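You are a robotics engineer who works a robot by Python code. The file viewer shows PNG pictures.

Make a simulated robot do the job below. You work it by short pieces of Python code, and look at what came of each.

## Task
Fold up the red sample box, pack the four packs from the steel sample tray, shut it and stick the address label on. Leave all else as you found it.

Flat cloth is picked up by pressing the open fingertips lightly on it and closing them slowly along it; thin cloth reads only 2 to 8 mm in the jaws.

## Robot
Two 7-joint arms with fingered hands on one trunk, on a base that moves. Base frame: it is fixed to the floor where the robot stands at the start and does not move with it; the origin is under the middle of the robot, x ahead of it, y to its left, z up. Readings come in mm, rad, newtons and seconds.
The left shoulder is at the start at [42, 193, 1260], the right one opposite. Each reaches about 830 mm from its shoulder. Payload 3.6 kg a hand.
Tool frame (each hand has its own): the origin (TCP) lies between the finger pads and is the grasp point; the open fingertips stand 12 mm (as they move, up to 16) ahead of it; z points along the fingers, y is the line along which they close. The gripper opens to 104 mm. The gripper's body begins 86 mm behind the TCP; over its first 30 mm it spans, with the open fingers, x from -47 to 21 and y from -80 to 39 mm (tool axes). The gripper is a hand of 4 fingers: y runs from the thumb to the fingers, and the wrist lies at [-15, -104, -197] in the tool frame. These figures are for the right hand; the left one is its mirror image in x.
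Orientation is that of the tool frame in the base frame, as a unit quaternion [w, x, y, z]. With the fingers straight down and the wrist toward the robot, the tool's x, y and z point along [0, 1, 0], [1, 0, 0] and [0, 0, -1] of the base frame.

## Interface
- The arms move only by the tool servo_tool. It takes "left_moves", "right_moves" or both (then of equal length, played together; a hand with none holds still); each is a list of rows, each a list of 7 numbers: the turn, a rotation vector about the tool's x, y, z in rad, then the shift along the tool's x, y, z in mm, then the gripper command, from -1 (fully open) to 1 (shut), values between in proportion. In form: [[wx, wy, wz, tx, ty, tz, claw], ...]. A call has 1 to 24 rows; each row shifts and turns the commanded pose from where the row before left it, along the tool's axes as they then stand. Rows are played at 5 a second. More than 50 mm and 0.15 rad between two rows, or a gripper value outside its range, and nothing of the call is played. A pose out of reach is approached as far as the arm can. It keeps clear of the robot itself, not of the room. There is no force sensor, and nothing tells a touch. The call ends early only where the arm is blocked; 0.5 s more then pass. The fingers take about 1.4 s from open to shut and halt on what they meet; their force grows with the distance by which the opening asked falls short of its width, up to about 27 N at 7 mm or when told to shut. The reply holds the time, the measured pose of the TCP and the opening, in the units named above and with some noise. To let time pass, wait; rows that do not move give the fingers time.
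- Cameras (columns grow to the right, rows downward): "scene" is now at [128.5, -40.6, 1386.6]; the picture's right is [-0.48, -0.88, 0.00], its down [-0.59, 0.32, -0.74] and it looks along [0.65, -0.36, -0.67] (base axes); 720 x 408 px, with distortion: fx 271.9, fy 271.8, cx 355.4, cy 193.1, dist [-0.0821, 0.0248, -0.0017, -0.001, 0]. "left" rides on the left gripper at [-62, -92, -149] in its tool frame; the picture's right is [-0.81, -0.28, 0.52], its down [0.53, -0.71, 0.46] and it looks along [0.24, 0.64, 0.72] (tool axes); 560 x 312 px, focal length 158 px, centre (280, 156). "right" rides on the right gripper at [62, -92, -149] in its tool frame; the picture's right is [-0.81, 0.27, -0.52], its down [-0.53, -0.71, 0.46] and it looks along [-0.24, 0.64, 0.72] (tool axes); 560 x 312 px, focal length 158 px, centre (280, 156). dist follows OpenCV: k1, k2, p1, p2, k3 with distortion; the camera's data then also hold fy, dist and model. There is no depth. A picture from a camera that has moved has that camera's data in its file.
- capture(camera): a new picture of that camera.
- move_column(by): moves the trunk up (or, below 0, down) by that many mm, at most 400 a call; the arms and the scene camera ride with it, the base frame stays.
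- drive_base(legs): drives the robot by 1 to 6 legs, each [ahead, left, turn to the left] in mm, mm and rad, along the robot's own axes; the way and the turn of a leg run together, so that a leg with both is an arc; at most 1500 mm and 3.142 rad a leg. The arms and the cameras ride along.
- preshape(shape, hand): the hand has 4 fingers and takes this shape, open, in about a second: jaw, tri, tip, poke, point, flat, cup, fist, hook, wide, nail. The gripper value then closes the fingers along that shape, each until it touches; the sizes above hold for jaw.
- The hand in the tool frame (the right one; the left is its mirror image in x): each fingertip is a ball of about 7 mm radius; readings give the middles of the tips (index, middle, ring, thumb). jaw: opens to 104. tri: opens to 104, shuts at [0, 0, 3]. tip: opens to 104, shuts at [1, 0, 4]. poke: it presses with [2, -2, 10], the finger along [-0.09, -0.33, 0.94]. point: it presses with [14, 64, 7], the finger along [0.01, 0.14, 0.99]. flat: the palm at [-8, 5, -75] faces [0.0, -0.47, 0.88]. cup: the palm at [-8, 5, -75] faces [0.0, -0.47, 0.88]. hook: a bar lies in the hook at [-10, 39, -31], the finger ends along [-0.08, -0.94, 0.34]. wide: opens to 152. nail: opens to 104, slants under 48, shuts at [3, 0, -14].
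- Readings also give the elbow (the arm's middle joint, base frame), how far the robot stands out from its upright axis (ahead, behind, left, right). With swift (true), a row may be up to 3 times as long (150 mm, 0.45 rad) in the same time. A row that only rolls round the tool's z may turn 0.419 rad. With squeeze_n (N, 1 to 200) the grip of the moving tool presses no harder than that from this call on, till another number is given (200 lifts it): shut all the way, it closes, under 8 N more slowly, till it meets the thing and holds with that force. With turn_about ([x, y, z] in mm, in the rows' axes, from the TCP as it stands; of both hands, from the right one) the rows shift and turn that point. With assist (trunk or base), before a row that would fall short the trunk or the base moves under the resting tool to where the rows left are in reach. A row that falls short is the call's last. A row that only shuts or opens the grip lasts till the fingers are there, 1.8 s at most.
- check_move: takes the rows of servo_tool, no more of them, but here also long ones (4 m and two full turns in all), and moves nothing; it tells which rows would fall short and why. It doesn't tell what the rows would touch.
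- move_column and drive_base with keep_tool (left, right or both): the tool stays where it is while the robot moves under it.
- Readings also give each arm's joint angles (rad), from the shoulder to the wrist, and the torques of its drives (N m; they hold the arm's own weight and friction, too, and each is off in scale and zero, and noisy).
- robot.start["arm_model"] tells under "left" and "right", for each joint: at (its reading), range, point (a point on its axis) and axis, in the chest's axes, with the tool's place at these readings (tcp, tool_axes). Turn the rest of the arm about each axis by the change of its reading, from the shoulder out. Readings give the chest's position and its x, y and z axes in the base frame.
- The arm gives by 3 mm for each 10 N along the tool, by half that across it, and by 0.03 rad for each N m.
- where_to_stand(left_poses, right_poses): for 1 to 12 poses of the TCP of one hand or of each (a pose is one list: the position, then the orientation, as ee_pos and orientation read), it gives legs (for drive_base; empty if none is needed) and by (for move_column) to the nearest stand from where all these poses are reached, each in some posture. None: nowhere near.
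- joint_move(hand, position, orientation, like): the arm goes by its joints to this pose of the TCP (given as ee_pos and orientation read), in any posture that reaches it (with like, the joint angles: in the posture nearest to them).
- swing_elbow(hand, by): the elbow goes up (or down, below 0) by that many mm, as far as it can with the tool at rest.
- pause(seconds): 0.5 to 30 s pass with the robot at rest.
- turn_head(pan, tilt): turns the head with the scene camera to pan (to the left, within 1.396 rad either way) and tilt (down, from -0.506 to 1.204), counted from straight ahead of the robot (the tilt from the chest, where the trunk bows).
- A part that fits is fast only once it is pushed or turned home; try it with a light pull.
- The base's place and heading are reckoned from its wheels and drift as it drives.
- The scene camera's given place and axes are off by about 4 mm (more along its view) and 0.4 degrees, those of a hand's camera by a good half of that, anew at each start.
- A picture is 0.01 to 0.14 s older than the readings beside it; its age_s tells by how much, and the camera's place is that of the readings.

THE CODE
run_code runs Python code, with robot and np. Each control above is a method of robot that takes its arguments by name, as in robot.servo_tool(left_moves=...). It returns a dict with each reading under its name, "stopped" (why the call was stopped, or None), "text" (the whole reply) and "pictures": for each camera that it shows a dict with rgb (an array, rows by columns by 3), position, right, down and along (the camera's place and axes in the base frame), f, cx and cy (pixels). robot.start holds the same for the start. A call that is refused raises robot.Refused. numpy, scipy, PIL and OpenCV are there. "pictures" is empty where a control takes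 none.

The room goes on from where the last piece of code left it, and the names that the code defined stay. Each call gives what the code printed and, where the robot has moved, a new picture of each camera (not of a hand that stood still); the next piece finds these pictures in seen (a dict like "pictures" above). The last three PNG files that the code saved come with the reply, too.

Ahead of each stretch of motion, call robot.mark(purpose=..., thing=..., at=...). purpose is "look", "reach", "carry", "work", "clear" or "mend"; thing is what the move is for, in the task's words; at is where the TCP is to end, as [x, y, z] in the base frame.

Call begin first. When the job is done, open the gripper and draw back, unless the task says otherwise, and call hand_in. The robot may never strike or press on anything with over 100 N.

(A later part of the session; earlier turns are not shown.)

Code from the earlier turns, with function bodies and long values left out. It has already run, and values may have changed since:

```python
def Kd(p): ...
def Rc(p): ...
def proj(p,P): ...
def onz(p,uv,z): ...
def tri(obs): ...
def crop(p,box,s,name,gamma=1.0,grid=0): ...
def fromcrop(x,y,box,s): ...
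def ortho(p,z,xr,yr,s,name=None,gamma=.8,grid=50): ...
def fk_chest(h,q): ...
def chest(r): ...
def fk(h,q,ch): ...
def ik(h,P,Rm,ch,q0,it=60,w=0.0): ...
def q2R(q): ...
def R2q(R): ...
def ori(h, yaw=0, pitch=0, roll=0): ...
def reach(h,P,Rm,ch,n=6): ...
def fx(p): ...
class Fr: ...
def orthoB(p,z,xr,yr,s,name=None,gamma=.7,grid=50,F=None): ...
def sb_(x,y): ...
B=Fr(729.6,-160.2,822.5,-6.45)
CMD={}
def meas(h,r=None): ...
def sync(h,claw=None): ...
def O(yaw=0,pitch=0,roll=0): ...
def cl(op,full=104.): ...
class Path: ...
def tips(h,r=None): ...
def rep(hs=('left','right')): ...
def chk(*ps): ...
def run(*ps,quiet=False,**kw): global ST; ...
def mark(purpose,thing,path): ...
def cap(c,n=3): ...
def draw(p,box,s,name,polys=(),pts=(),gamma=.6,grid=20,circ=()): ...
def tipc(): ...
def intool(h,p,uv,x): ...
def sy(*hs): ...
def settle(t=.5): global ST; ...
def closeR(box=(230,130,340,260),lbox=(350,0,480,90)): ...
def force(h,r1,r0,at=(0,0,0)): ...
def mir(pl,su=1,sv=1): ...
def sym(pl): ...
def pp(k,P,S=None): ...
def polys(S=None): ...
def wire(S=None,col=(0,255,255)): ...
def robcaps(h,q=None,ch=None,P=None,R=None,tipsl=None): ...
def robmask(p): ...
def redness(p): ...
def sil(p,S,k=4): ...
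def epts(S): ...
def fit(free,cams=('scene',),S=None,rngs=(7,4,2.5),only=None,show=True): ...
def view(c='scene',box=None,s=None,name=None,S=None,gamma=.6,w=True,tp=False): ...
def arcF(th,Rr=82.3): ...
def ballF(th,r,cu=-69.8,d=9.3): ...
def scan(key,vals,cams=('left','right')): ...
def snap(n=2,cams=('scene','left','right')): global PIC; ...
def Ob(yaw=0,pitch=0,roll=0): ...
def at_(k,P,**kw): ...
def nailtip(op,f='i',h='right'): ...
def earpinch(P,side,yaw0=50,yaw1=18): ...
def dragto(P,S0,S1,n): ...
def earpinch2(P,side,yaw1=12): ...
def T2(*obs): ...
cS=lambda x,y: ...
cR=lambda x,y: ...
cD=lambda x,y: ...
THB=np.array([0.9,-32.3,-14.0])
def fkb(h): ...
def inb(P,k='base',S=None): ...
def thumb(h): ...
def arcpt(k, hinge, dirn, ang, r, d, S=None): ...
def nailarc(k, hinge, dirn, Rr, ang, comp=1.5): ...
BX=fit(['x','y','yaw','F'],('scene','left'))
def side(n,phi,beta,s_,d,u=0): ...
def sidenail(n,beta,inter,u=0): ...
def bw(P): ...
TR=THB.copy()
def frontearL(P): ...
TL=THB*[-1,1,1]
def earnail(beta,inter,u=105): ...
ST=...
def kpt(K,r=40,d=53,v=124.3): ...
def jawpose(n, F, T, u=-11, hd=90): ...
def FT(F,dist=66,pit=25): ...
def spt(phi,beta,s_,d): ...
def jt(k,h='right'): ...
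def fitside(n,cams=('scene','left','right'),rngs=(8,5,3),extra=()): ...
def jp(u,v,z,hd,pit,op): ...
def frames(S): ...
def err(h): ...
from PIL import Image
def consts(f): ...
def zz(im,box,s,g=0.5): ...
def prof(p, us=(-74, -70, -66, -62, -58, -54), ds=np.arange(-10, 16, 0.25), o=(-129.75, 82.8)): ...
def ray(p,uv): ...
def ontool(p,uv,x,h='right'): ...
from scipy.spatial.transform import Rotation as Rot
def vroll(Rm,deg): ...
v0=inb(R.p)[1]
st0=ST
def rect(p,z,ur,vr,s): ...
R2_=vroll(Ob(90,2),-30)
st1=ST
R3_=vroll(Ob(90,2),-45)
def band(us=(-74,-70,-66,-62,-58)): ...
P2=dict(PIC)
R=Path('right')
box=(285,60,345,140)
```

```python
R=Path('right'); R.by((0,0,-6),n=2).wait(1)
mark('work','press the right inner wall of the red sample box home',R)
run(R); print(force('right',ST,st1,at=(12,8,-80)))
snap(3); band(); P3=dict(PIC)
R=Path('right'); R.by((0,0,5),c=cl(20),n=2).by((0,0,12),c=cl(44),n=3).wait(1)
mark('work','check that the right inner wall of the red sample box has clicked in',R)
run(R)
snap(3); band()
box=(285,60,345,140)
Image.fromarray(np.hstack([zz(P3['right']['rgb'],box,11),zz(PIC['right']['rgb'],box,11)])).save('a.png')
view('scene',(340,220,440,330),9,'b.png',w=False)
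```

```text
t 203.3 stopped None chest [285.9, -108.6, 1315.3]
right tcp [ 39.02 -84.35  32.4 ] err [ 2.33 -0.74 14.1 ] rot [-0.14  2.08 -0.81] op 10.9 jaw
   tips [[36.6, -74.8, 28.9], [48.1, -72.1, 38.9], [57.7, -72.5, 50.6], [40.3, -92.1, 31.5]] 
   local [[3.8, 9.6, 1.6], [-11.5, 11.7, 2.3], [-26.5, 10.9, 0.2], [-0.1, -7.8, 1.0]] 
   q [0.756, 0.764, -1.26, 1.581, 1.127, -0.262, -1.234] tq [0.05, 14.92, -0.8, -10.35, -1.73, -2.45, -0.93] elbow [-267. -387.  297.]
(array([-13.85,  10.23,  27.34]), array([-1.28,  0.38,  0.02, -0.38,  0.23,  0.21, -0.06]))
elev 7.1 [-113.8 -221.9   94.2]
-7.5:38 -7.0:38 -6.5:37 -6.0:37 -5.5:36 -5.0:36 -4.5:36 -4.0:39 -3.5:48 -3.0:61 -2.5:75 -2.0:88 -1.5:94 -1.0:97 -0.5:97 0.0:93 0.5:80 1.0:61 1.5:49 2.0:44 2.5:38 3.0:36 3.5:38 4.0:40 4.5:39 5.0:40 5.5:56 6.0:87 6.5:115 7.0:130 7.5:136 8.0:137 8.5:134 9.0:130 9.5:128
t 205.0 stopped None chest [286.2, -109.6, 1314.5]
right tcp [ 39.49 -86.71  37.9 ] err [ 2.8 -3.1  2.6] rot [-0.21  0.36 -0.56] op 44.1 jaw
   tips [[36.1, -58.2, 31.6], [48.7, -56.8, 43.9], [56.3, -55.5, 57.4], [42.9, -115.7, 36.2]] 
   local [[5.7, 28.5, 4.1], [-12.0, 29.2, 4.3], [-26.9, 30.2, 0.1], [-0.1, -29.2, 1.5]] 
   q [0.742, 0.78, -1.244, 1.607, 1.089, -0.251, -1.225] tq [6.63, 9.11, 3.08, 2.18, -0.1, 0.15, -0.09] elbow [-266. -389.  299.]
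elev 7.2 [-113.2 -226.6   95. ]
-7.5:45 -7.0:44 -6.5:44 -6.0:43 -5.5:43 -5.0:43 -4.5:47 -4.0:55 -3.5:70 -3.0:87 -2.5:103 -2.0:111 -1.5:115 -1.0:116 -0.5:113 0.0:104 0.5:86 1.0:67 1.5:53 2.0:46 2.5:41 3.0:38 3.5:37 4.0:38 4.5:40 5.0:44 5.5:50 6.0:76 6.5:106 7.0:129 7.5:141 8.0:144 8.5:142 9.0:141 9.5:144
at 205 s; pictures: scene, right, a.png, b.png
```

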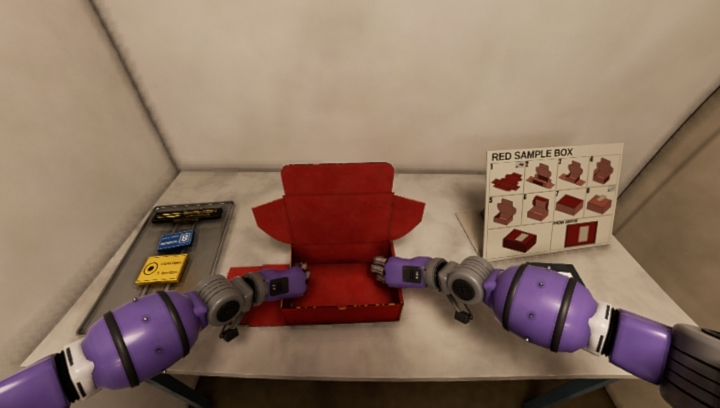

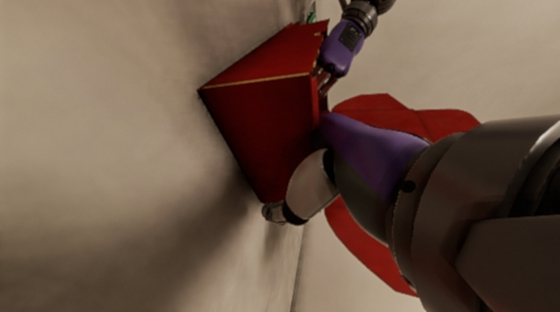

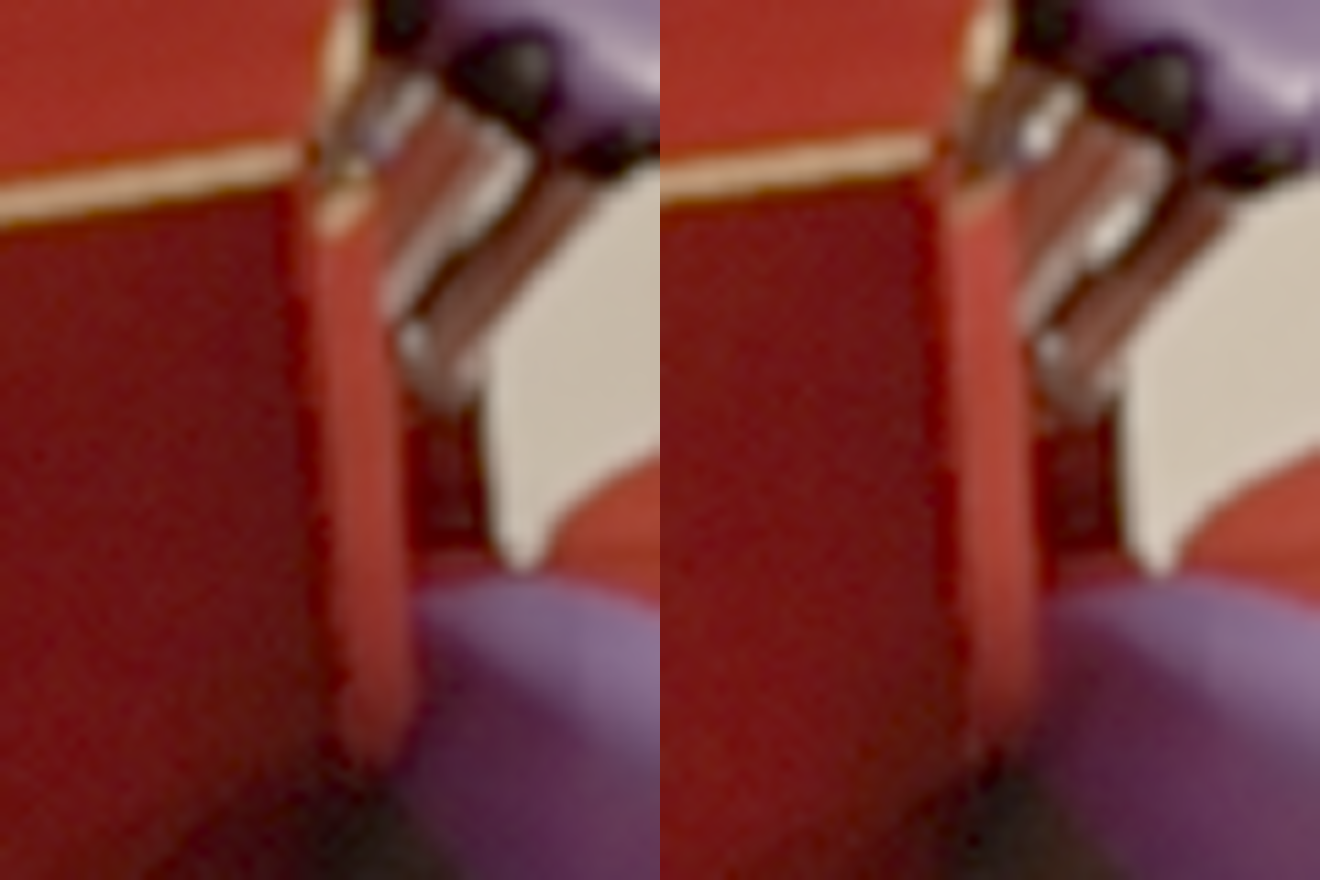

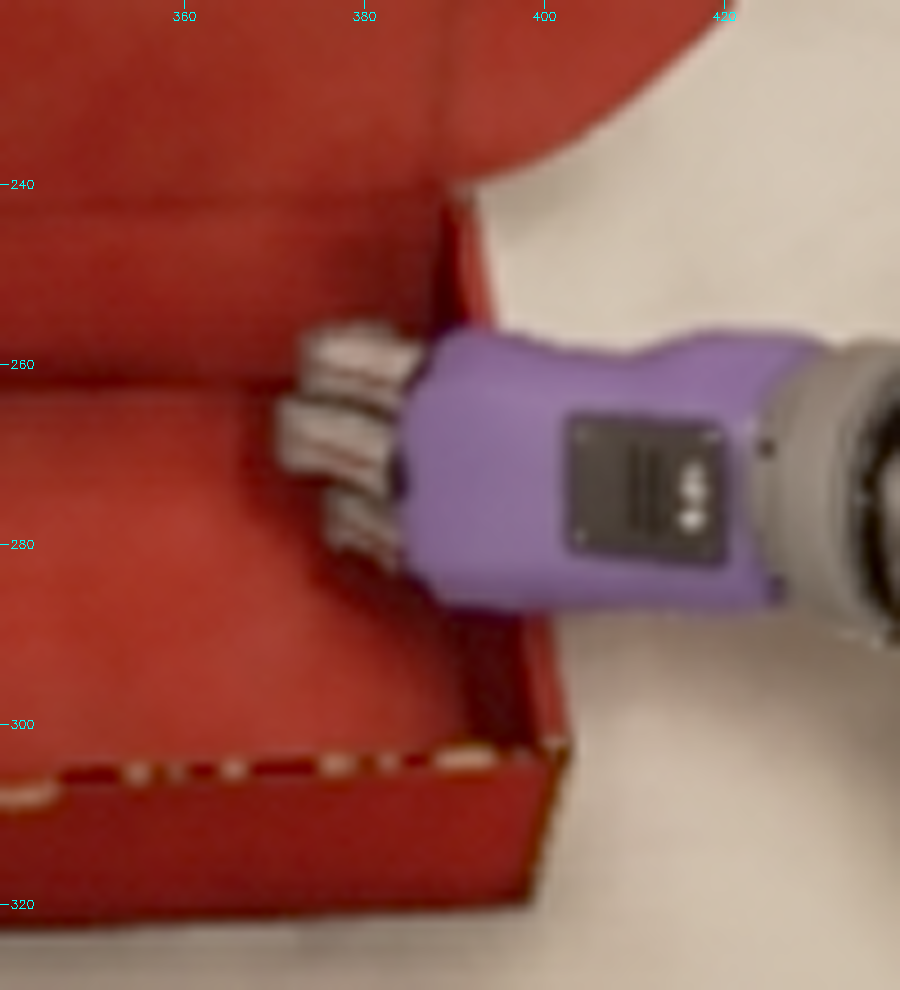

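```python
print(TL,TR,THB, inb(sidenail('L',0,0)), inb(sidenail('L',80,0)), inb(sidenail('L',80,6)), inb(earnail(0,0)))
R=Path('right'); L=Path('left')
print(L.p, inb(L.p))
R.to(c=1,n=4)
L.wait(2).by((0,0,5),c=cl(30),n=3)
L.by((-3,0,45),n=2).by((-8,4,48),n=2)
R.wait(5)
R.by((2,-42,0),n=6,ease=True).by((0,0,-6),n=2)
L.to((-10,250,105),Ob(-70,5,22),cl(60),n=4).to((0,300,75),Ob(-55,8),cl(90),n=4)
L.smooth(1,5)
print(chk(L,R)[:300])
```

```text
[ -0.9 -32.3 -14. ] [  0.9 -32.3 -14. ] [  0.9 -32.3 -14. ] [ -0.  306.8   3. ] [ -0.   239.4   86.24] [ -0.   238.36  80.33] [ 82.1  207.    26.97]
[ 21.46 155.88  13.76] [ 31.68 111.85  11.64]
check 17 : every row is in reach
left fingertips at the last pose, as now bent (base frame): [[759.0, 134.0, 897.0], [772.0, 143.0, 897.0], [786.0, 152.0, 899.0], [759.0, 149.0, 897.0]]
right fingertips at the last pose, as now bent (base frame): [[754.0, -262.0, 847.0], [767.0, -263.0, 859.0], [775.0, -262.0, 873.0], [756.0, -320.0, 851.0]]
every row is in reach
left fingertips at the last pose, as now bent (base frame): [[759.0, 134.0, 897.0], [772.0, 143.0, 897.0], [786.0, 152.0, 899.0], [759.0, 149.0, 897.0]]
right fingertips at the last pose, as now bent (base frame): [[754.0, -262.0, 847.0], [767.0, -263.0, 859.0], [775.0, -262.0,
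at 205 s; pictures: scene
```

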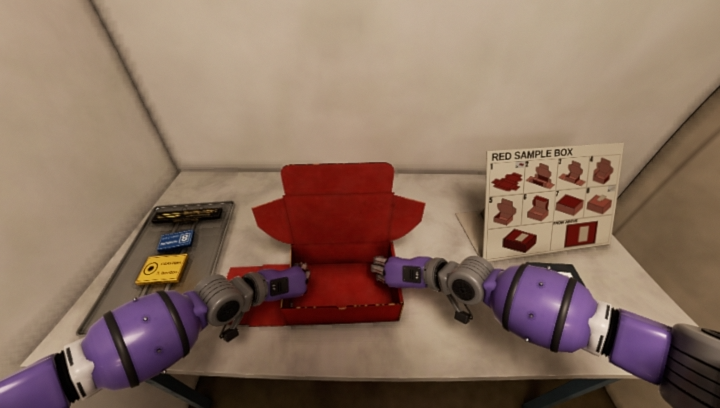

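```python
mark('carry','slide the red sample box clear of the tray and take the left hand to its left side flap',R)
run(L,R,squeeze_n=200)
ST=robot.preshape(shape='nail',hand='left'); CMD['left']=list(CMD['left']); CMD['left'][2]=-1
snap(3)
BX['y']-=42+2; BX['x']+=2; BX['eKL']=95
S=fit(['x','y','yaw','F','K'],('scene',),rngs=(10,6,3))
print({k:round(S[k],1) for k in ['x','y','yaw','F','K']})
view('scene',(210,150,470,340),5,'a.png',S=S)
view('left',None,2.5,'b.png',S=S)
```

```text
t 209.7 stopped None chest [285.8, -109.3, 1314.6]
left tcp [ -0.44 300.35  77.  ] err [-0.44  0.35  2.  ] rot [-0.35 -0.07  0.37] op 90.8 jaw
   tips [[28.1, 256.1, 81.2], [40.7, 267.2, 80.2], [53.7, 278.0, 83.8], [-33.2, 341.2, 66.7]] 
   local [[-5.8, 52.4, 3.4], [11.0, 51.6, 4.3], [27.8, 52.0, 0.6], [0.4, -53.3, 2.6]] 
   q [0.515, 1.038, -0.679, 1.494, 1.747, -0.771, -0.991] tq [10.31, 15.07, 4.74, 3.39, 0.51, 0.51, 0.19] elbow [-345.  454.  336.]
right tcp [  39.69 -127.65   36.3 ] err [ 1.   -2.04  7.  ] rot [ 0.28  0.4  -0.24] op 11.5 jaw
   tips [[35.4, -115.2, 29.7], [48.4, -115.7, 42.2], [56.8, -116.7, 56.7], [40.3, -134.5, 34.3]] 
   local [[7.2, 12.6, 2.7], [-10.8, 11.4, 2.8], [-26.9, 10.1, -1.7], [1.2, -6.9, 1.3]] 
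   q [0.827, 0.876, -1.372, 1.578, 1.655, -0.162, -1.719] tq [2.31, 8.54, -0.32, -1.78, -0.13, -1.36, -0.01] elbow [-268. -410.  324.]
{'x': 7.8, 'y': -1.9, 'yaw': -1.3, 'F': 82.9, 'K': 79.5} n [258] med 0.31
{'x': 7.8, 'y': -1.9, 'yaw': -1.3, 'F': 82.9, 'K': 79.5}
at 211 s; pictures: scene, right, left, a.png, b.png
```

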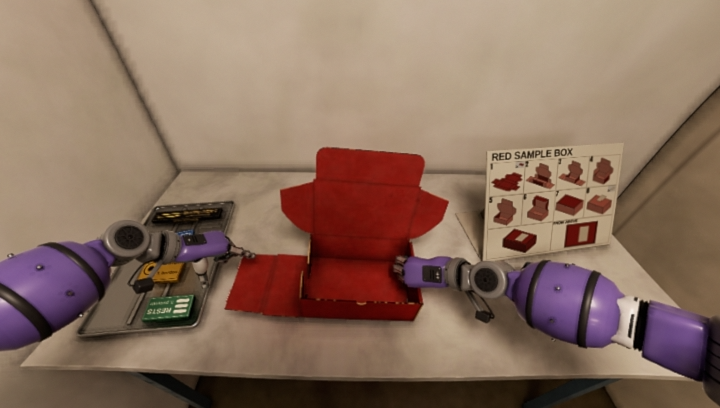

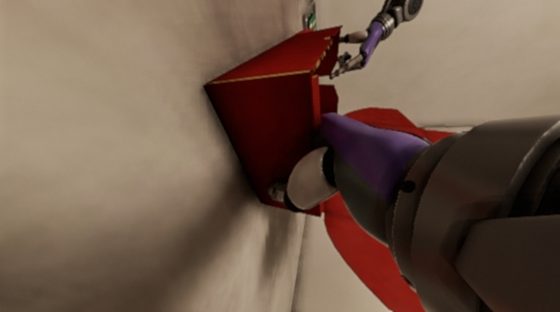

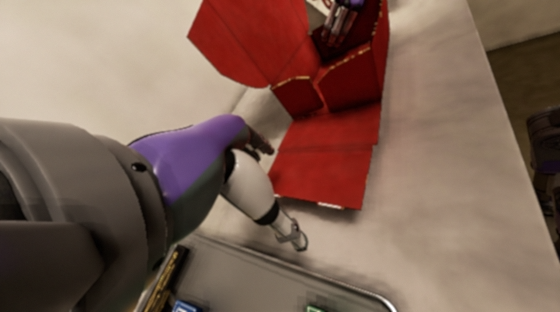

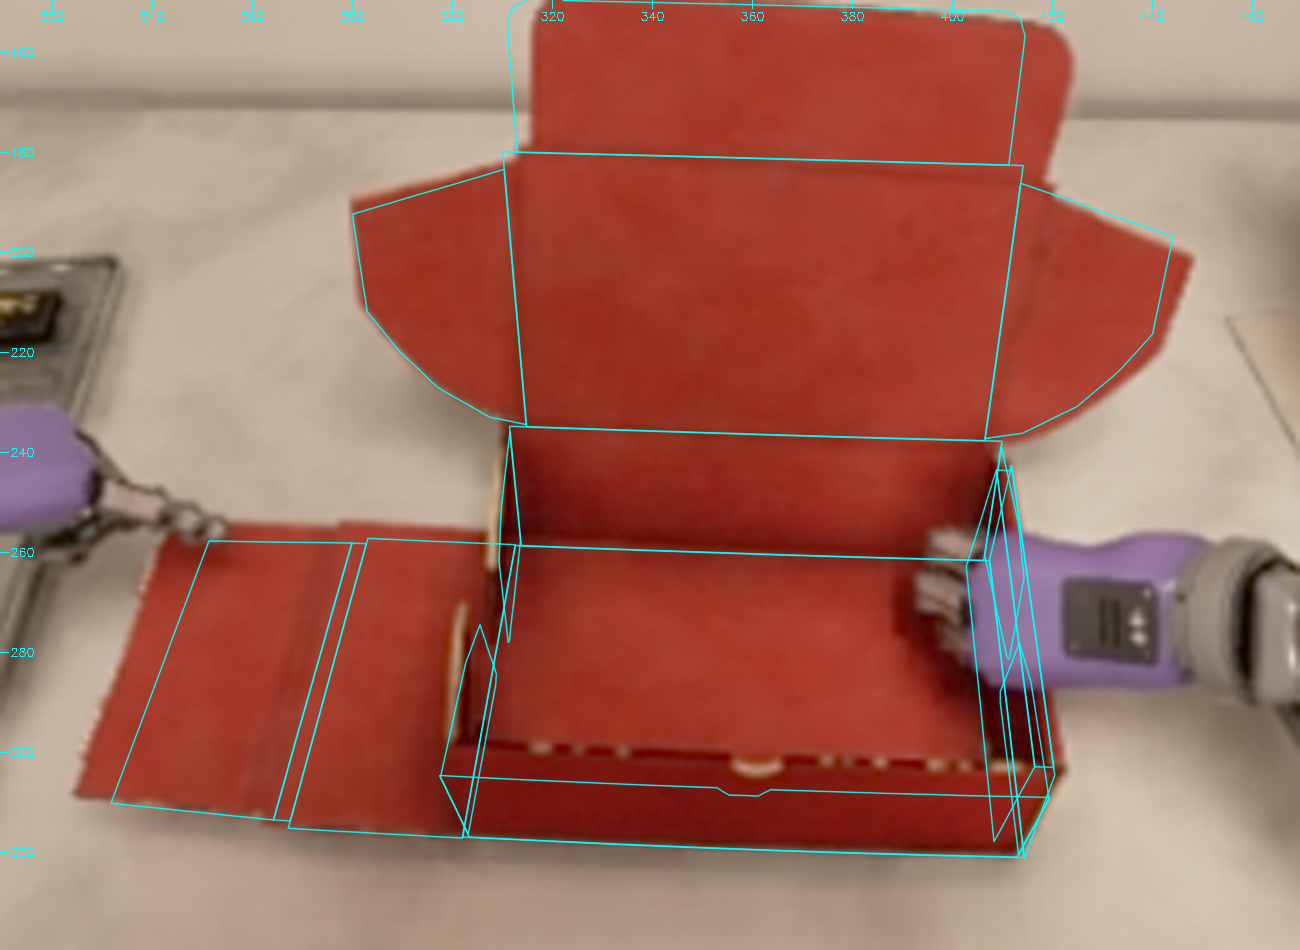

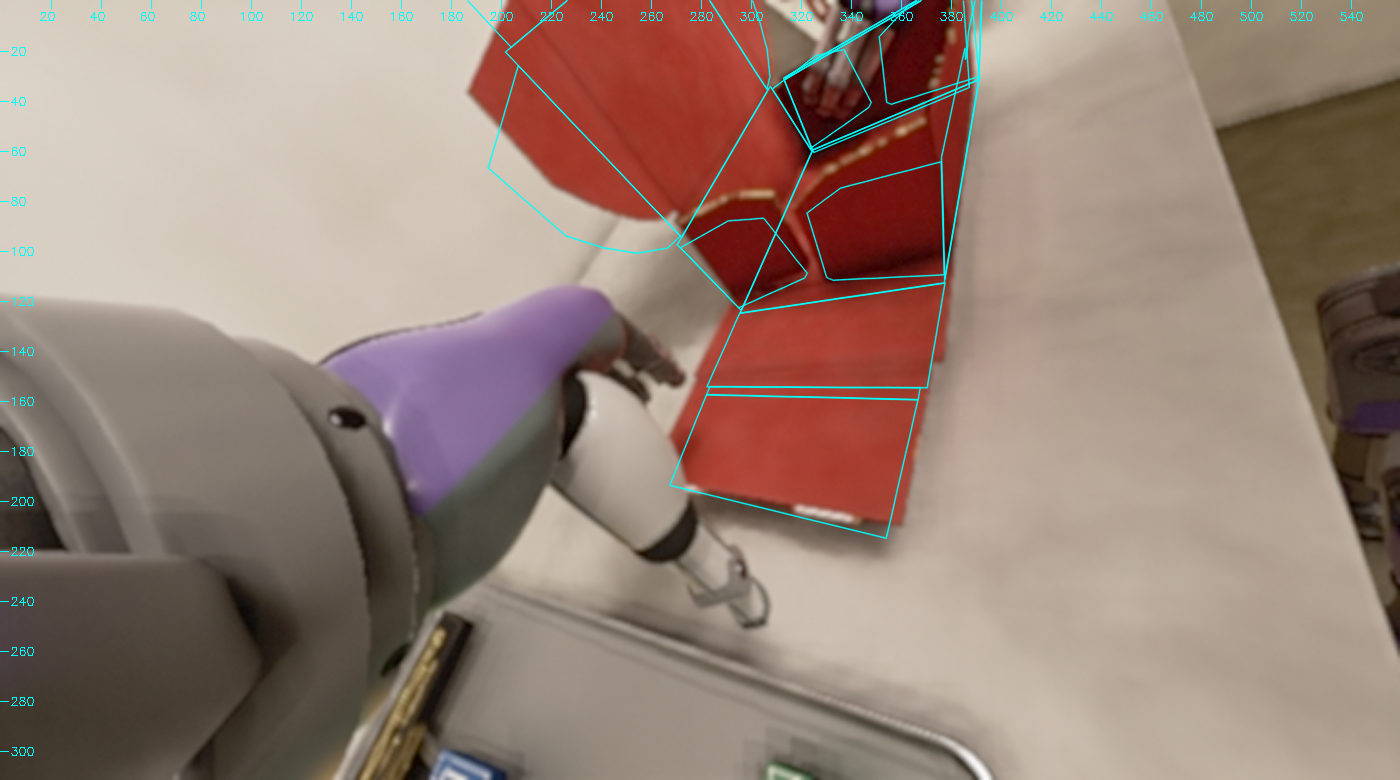

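```python
S0_=dict(BX); S0_.update(x=7,y=-3,yaw=-1.3,F=89,K=84,px=3,py=0,z=7,eFL=88,eKL=88)
for px,z in ((3,8),(-3,8)):
    S1_=dict(S0_); S1_['px']=px; S1_['z']=z
    Rw,t=frames(S1_)['base']; print(px,Rw[:,1])
S1_=dict(S0_)
if frames(S1_)['base'][0][2,1]<0: S1_['px']=-3
S=fit(['x','y','z','yaw','px','F','K'],('scene','left'),S=S1_,rngs=(10,6,4,2.5))
S=fit(['x','y','z','yaw','px','py','F','K','eFL','eKL','sL','iL','lid'],('scene','left'),S=S,rngs=(5,3,2))
view('scene',(210,140,470,340),5,'a.png',S=S)
view('left',None,2.5,'b.png',S=S)
print(pp('iL',np.array([0,297.3,0]),S))
```

```text
3 [0.02 1.   0.  ]
-3 [0.02 1.   0.  ]
{'x': 5.7, 'y': -2.7, 'z': 8.4, 'yaw': -0.4, 'px': 5.8, 'F': 103.3, 'K': 81.6} n [215, 166] med 0.69
{'x': 5.9, 'y': 3.6, 'z': -3.5, 'yaw': 0.9, 'px': 2.4, 'py': 4.8, 'F': 91.4, 'K': 82.7, 'eFL': 88.1, 'eKL': 98.7, 'sL': -1.0, 'iL': 3.2, 'lid': -2.8} n [301, 213] med 0.28
[  1.12 298.86  36.87]
at 211 s; pictures: a.png, b.png
```

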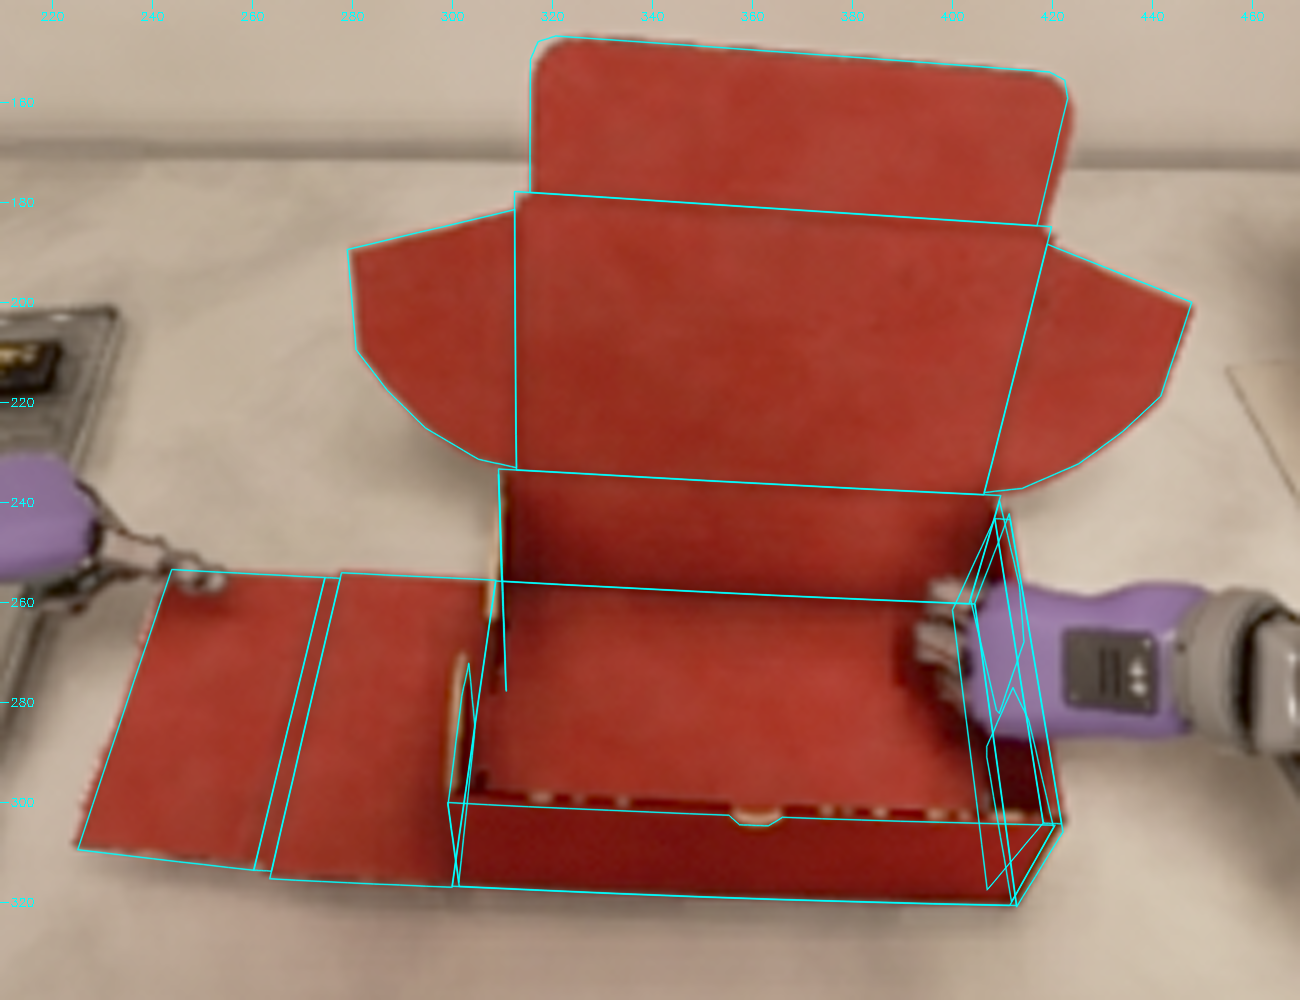

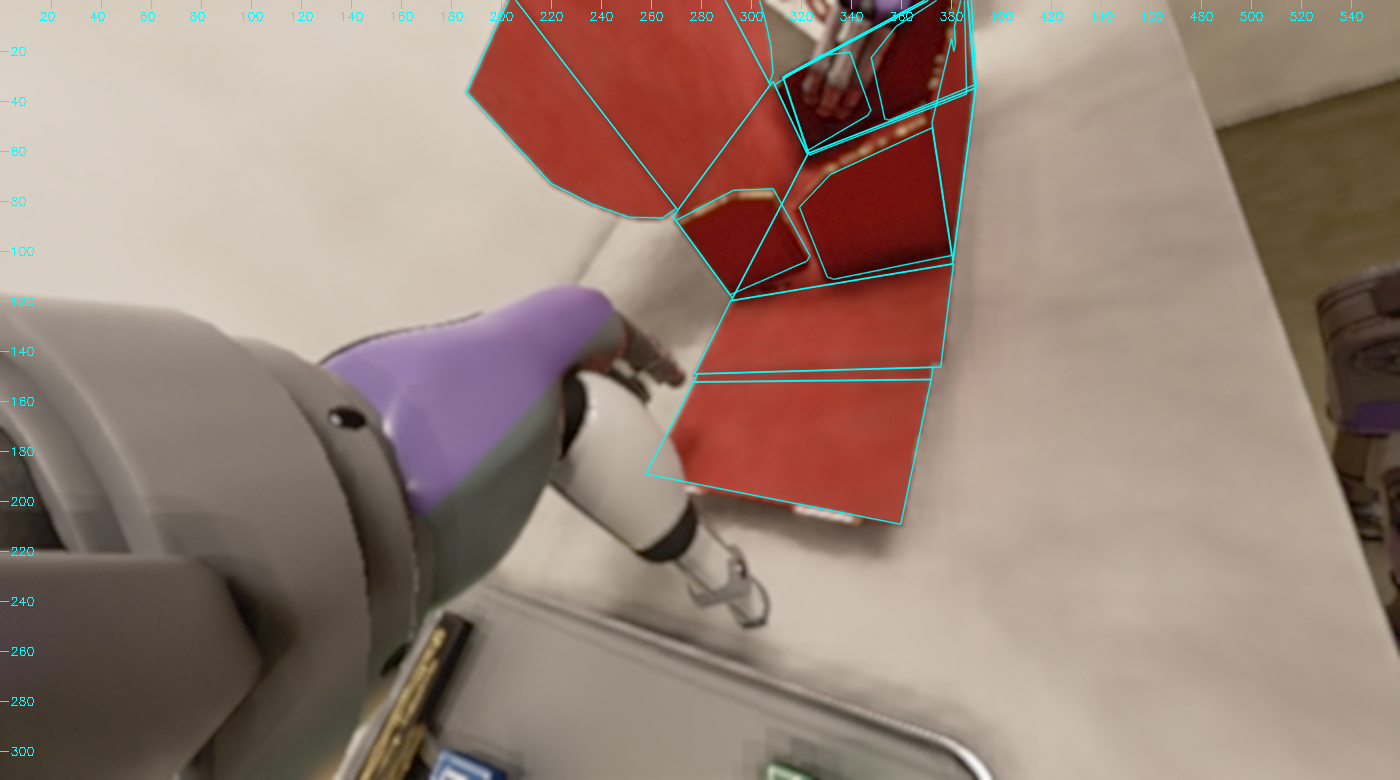

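```python
snap(4)
PT=dict(PIC); STILT=dict(S)
crop(PIC['scene'],(70,190,250,345),7,'a.png',gamma=0.7,grid=20)
crop(PIC['left'],(120,220,420,312),5,'b.png',gamma=0.7,grid=20)
S=fit(['x','y','z','yaw','px','py','F','K','eFL','eKL','sL','lid'],('scene','left','right'),S=dict(S,iL=0,eKL=92),rngs=(4,3,2))
print(pp('iL',np.array([0,297.3,0]),S))
for q in [(-81,-128.5),(81,-128.5),(81,128.5),(-81,128.5)]: print(q,pp('base',np.array([*q,0]),S).round(1))
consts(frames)
print(ST['left_fingertips'])
```

```text
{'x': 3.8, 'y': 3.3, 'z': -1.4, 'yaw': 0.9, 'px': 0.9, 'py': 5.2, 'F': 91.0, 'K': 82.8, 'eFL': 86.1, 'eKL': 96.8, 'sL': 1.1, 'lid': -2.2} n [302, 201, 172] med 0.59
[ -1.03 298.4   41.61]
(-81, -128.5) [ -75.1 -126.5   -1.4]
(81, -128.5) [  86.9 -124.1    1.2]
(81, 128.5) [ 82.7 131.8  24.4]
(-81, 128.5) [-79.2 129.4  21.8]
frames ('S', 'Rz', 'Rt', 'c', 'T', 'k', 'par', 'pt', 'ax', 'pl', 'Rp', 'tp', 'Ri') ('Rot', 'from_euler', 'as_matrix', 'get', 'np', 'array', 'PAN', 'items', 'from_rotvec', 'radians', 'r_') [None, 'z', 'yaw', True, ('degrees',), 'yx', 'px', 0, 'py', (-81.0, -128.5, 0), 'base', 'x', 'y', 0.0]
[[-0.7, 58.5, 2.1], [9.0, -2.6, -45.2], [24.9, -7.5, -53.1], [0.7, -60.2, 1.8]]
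at 211 s; pictures: a.png, b.png
```

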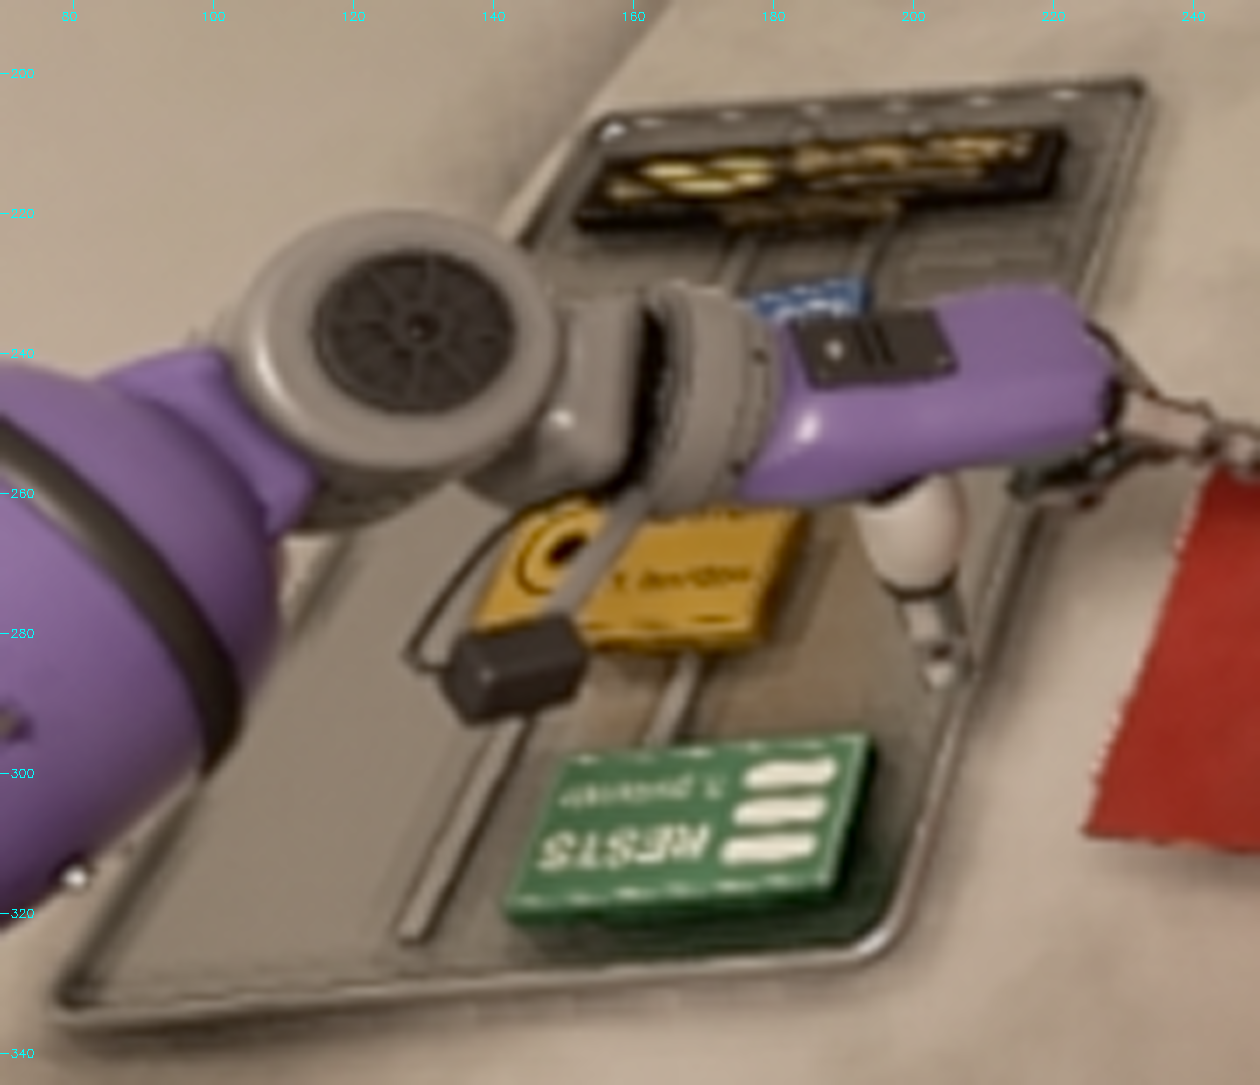

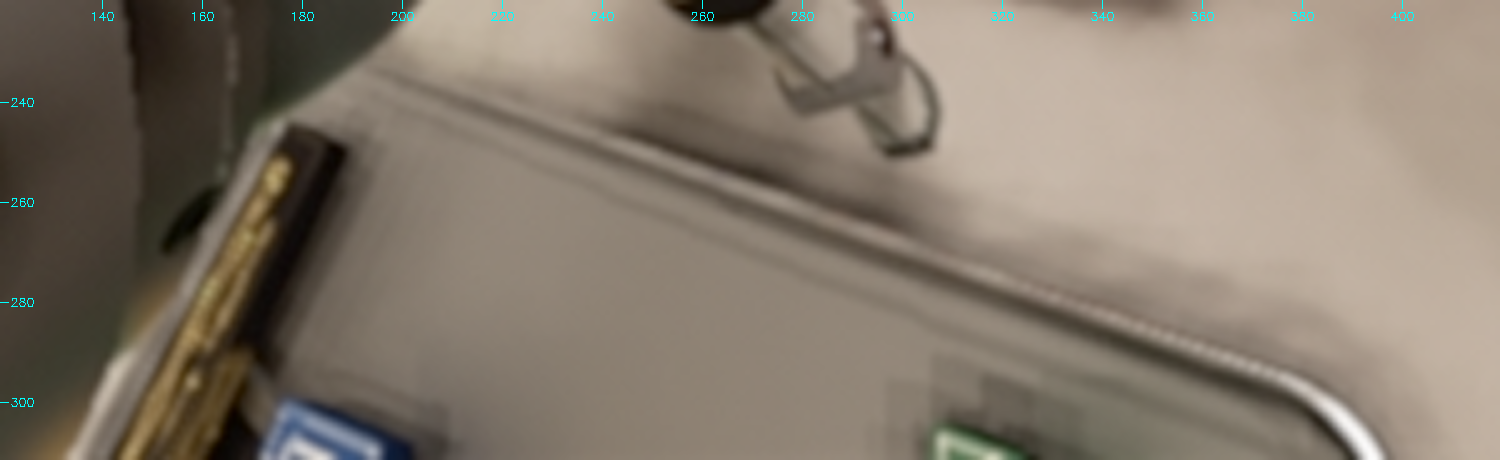

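```python
ps,pl=PIC['scene'],PIC['left']
for nm,a,b in [('green FR',(193,294.5),(307,305.5)),('blue FR',(192.5,229.5),(176,299.5)),('black FR',(221,207.5),(177.5,245)),('black NR',(219,214),(183,247)),('tray NR',(195,324),(388,302))]:
    r=tri([(ps,a),(pl,b)]); X=r[0] if isinstance(r,tuple) else r
    print(nm,B.b(np.array(X)).round(1), r[1:] if isinstance(r,tuple) else '')
for nm,uv,z in [('gFL',(151,297.5),30),('gFR',(193,294.5),30),('gNR',(187.5,315.5),30),('gNL',(141.5,319),30),('rim',(208,290),16),('rim2',(233,201),16),('rim3',(198,320),16),('rim4',(77,334),16)]:
    print(nm,B.b(onz(ps,uv,822.5+z)[0]).round(1))
```

```text
green FR [-36.2 396.2  21.2] ([array([-0.22,  0.51]), array([-1.15, -0.98])],)
blue FR [170.7 493.1  19.5] ([array([0.24, 0.14]), array([-0.55,  0.4 ])],)
black FR [271.6 446.   13.6] ([array([0.25, 0.19]), array([-0.52,  0.25])],)
black NR [239.4 439.2  17. ] ([array([0.12, 0.1 ]), array([-0.27,  0.13])],)
tray NR [-100.5  363.9   13.9] ([array([ 0.44, -0.46]), array([1.49, 1.67])],)
gFL [-51.9 489.2  30. ]
gFR [-39.3 390.4  30. ]
gNR [-90.1 380.3  30. ]
gNL [-103.2  481.7   30. ]
rim [-18.6 367.3  16. ]
rim2 [301.6 416.6  16. ]
rim3 [-93.1 360.2  16. ]
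rim4 [-135.7  617.7   16. ]
at 211 s; pictures: none, as the robot has not moved
```

```python
BX.update(x=4.5,y=2.5,yaw=0.9,z=1.3,px=0,py=0,F=90,K=84,lid=-2,eFL=88,eKL=95,sL=0,bL=0,iL=0)
L=Path('left'); RL=Ob(-58,27)
L.to((-6,324,55),RL,cl(49),n=4,at=TL).to((-4,320,26),n=3,at=TL).to((-2,286,25),n=4,at=TL).wait(1)
L.smooth(1)
print(chk(L)[:200])
mark('reach','left side flap of the red sample box',L)
run(L); stL=ST
snap(2)
view('left',(200,100,400,280),5,'a.png',w=False,tp=True)
view('scene',(190,220,330,330),8,'b.png',w=False,tp=True)
```

```text
check 12 : every row is in reach
left fingertips at the last pose, as now bent (base frame): [[800.0, 45.0, 877.0], [773.0, 119.0, 891.0], [784.0, 132.0, 897.0], [752.0, 140.0, 823.0]]
every row is in reach
left fingertips at the last pose, as now bent (base frame): [[800.0, 45.0, 877.0], [773.0, 119.0, 891.0], [784.0, 132.0, 897.0], [752.0, 140.0, 823.0]]
t 214.4 stopped None chest [286.0, -109.3, 1314.5]
left tcp [ 17.65 257.81  29.4 ] err [-0.19  0.83  2.21] rot [-0.18 -0.12  0.08] op 49.1 nail
   tips [[28.5, 238.7, 56.1], [11.0, 283.5, 69.6], [21.8, 297.5, 75.3], [-2.5, 286.6, 27.2]] 
   local [[-1.3, 31.7, -13.7], [8.4, -4.0, -47.3], [25.1, -6.6, -55.0], [-1.2, -32.2, -14.1]] 
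   q [0.424, 0.733, -0.461, 1.122, 2.084, -0.93, -1.656] tq [12.24, 11.99, 3.76, 5.41, 1.03, -0.08, 0.22] elbow [-336.  394.  265.]
at 214 s; pictures: scene, left, a.png, b.png
```

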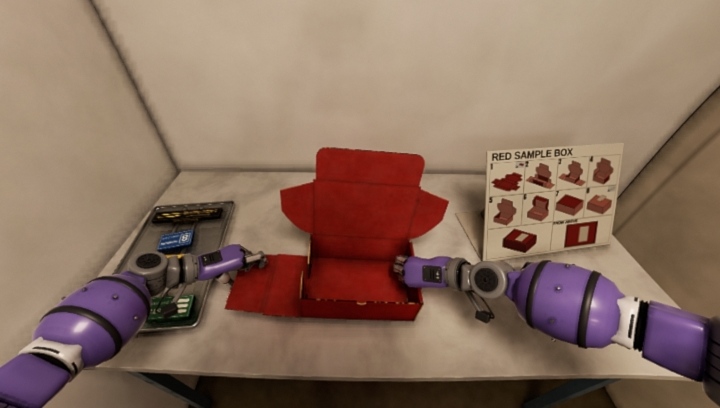

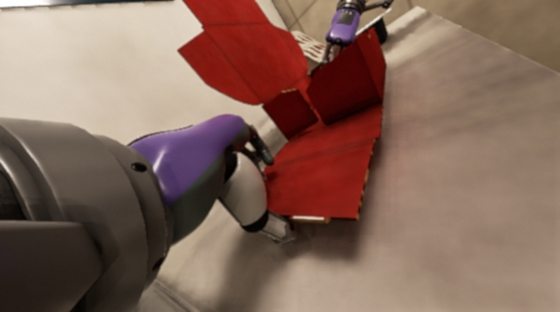

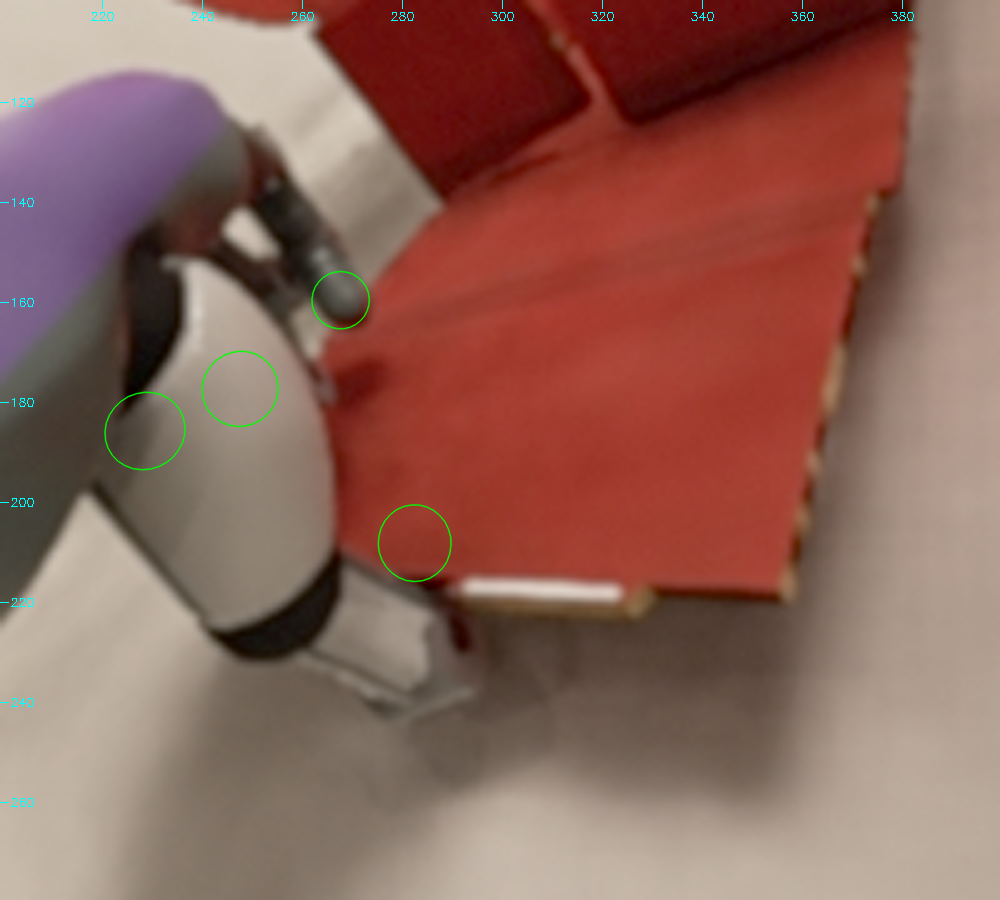

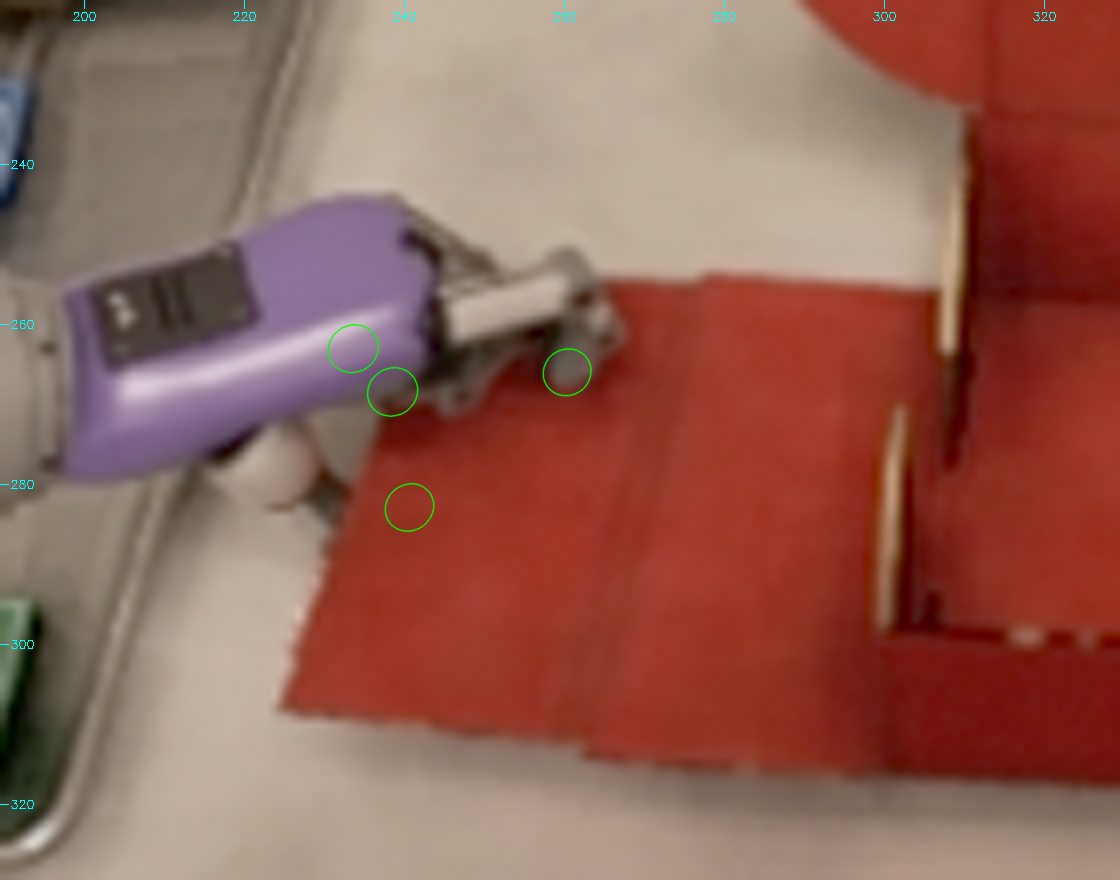

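```python
R=Path('right'); L=Path('left')
Q=Rot.from_rotvec(np.array([1,0.016,0])*np.radians(-5.2)).as_matrix(); c0=np.array([5,-125.3,0])
R.to(c0+Q@(R.p-c0)+np.array([0,0,-4]),Q@R.R,n=4)
L.wait(3)
for ph,be in [(14,12),(19,25),(25,38),(32,50),(40,62),(48,72),(54,80)]:
    L.to(side('L',ph,be,64,-8.3,-6),RL,n=2,at=TL)
L.wait(1)
for k in L.k[::2]: print((k[0]+k[1]@TL).round(0),end=' ')
print(chk(L,R)[:60])
mark('work','fold up the left side of the red sample box',L)
run(L,R); print(force('left',ST,stL,at=TL))
snap(2)
S=fit(['x','y','yaw','py','sL','bL','iL','K'],('scene','left'),S=dict(BX,sL=58,bL=35,iL=35),rngs=(10,6,3))
view('scene',(210,140,470,340),5,'a.png',S=S,tp=True)
view('left',None,2.5,'b.png',S=S)
```

```text
[ -2. 286.  25.] [ -2. 286.  25.] [ -6. 271.  59.] [ -5. 255.  82.] [ -5. 232. 102.] [ -5. 205. 116.] [ -4. 174. 122.] [ -4. 147. 121.] [ -3. 128. 115.] check 18 : every row is in reach
left fingertips at the last pose, as now bent (base frame): [[766.0, -84.0, 969.0], [754.0, -38.0, 983.0], [765.0, -25.0, 989.0], [740.0, -33.0, 941.0]]
right fingertips at the last pose, as now bent (base frame): [[752.0, -277.0, 842.0], [765.0, -278.0, 854.0], [775.0, -278.0, 868.0], [755.0, -296.0, 848.0]]
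every row is in reach
left fingertips at the last pose, as n
t 218.5 stopped None chest [286.0, -107.8, 1314.3]
left tcp [ 15.02 108.37 125.5 ] err [-1.35  9.58  7.82] rot [ 1.77 -0.63 -0.25] op 49.6 nail
   tips [[25.5, 88.3, 151.6], [8.1, 132.7, 166.5], [18.9, 145.6, 175.7], [-2.9, 141.4, 121.2]] 
   local [[-1.3, 31.7, -13.7], [8.4, -4.0, -47.3], [24.7, -4.7, -57.4], [2.6, -35.7, -12.4]] 
   q [0.576, 0.834, -0.794, 1.735, 1.567, -0.539, -0.805] tq [9.24, -5.66, 1.82, 8.74, 2.58, 1.41, 0.83] elbow [-317.  414.  293.]
right tcp [  41.59 -127.54   33.2 ] err [ 2.94 -4.58  7.94] rot [-0.41  0.08 -0.7 ] op 11.4 jaw
   tips [[39.5, -117.7, 28.0], [50.0, -116.6, 38.6], [59.4, -115.5, 52.3], [43.3, -136.0, 33.2]] 
   local [[4.1, 10.3, 2.3], [-10.9, 9.8, 2.1], [-27.2, 9.2, -1.0], [-0.3, -8.5, 1.2]] 
   q [0.766, 0.85, -1.262, 1.618, 1.091, -0.286, -1.255] tq [0.58, 0.41, -2.09, 3.71, 0.68, -1.31, 0.22] elbow [-274. -407.  312.]
(array([-14.12,  32.46,  13.05]), array([-2.37, -1.96,  3.14, -1.56, -0.02, -0.07,  0.22]))
{'x': 3.7, 'y': -4.8, 'yaw': 2.4, 'py': 1.0, 'sL': 48.0, 'bL': 57.0, 'iL': 35.0, 'K': 84.5} n [230, 217] med 0.29
at 219 s; pictures: scene, right, left, a.png, b.png
```

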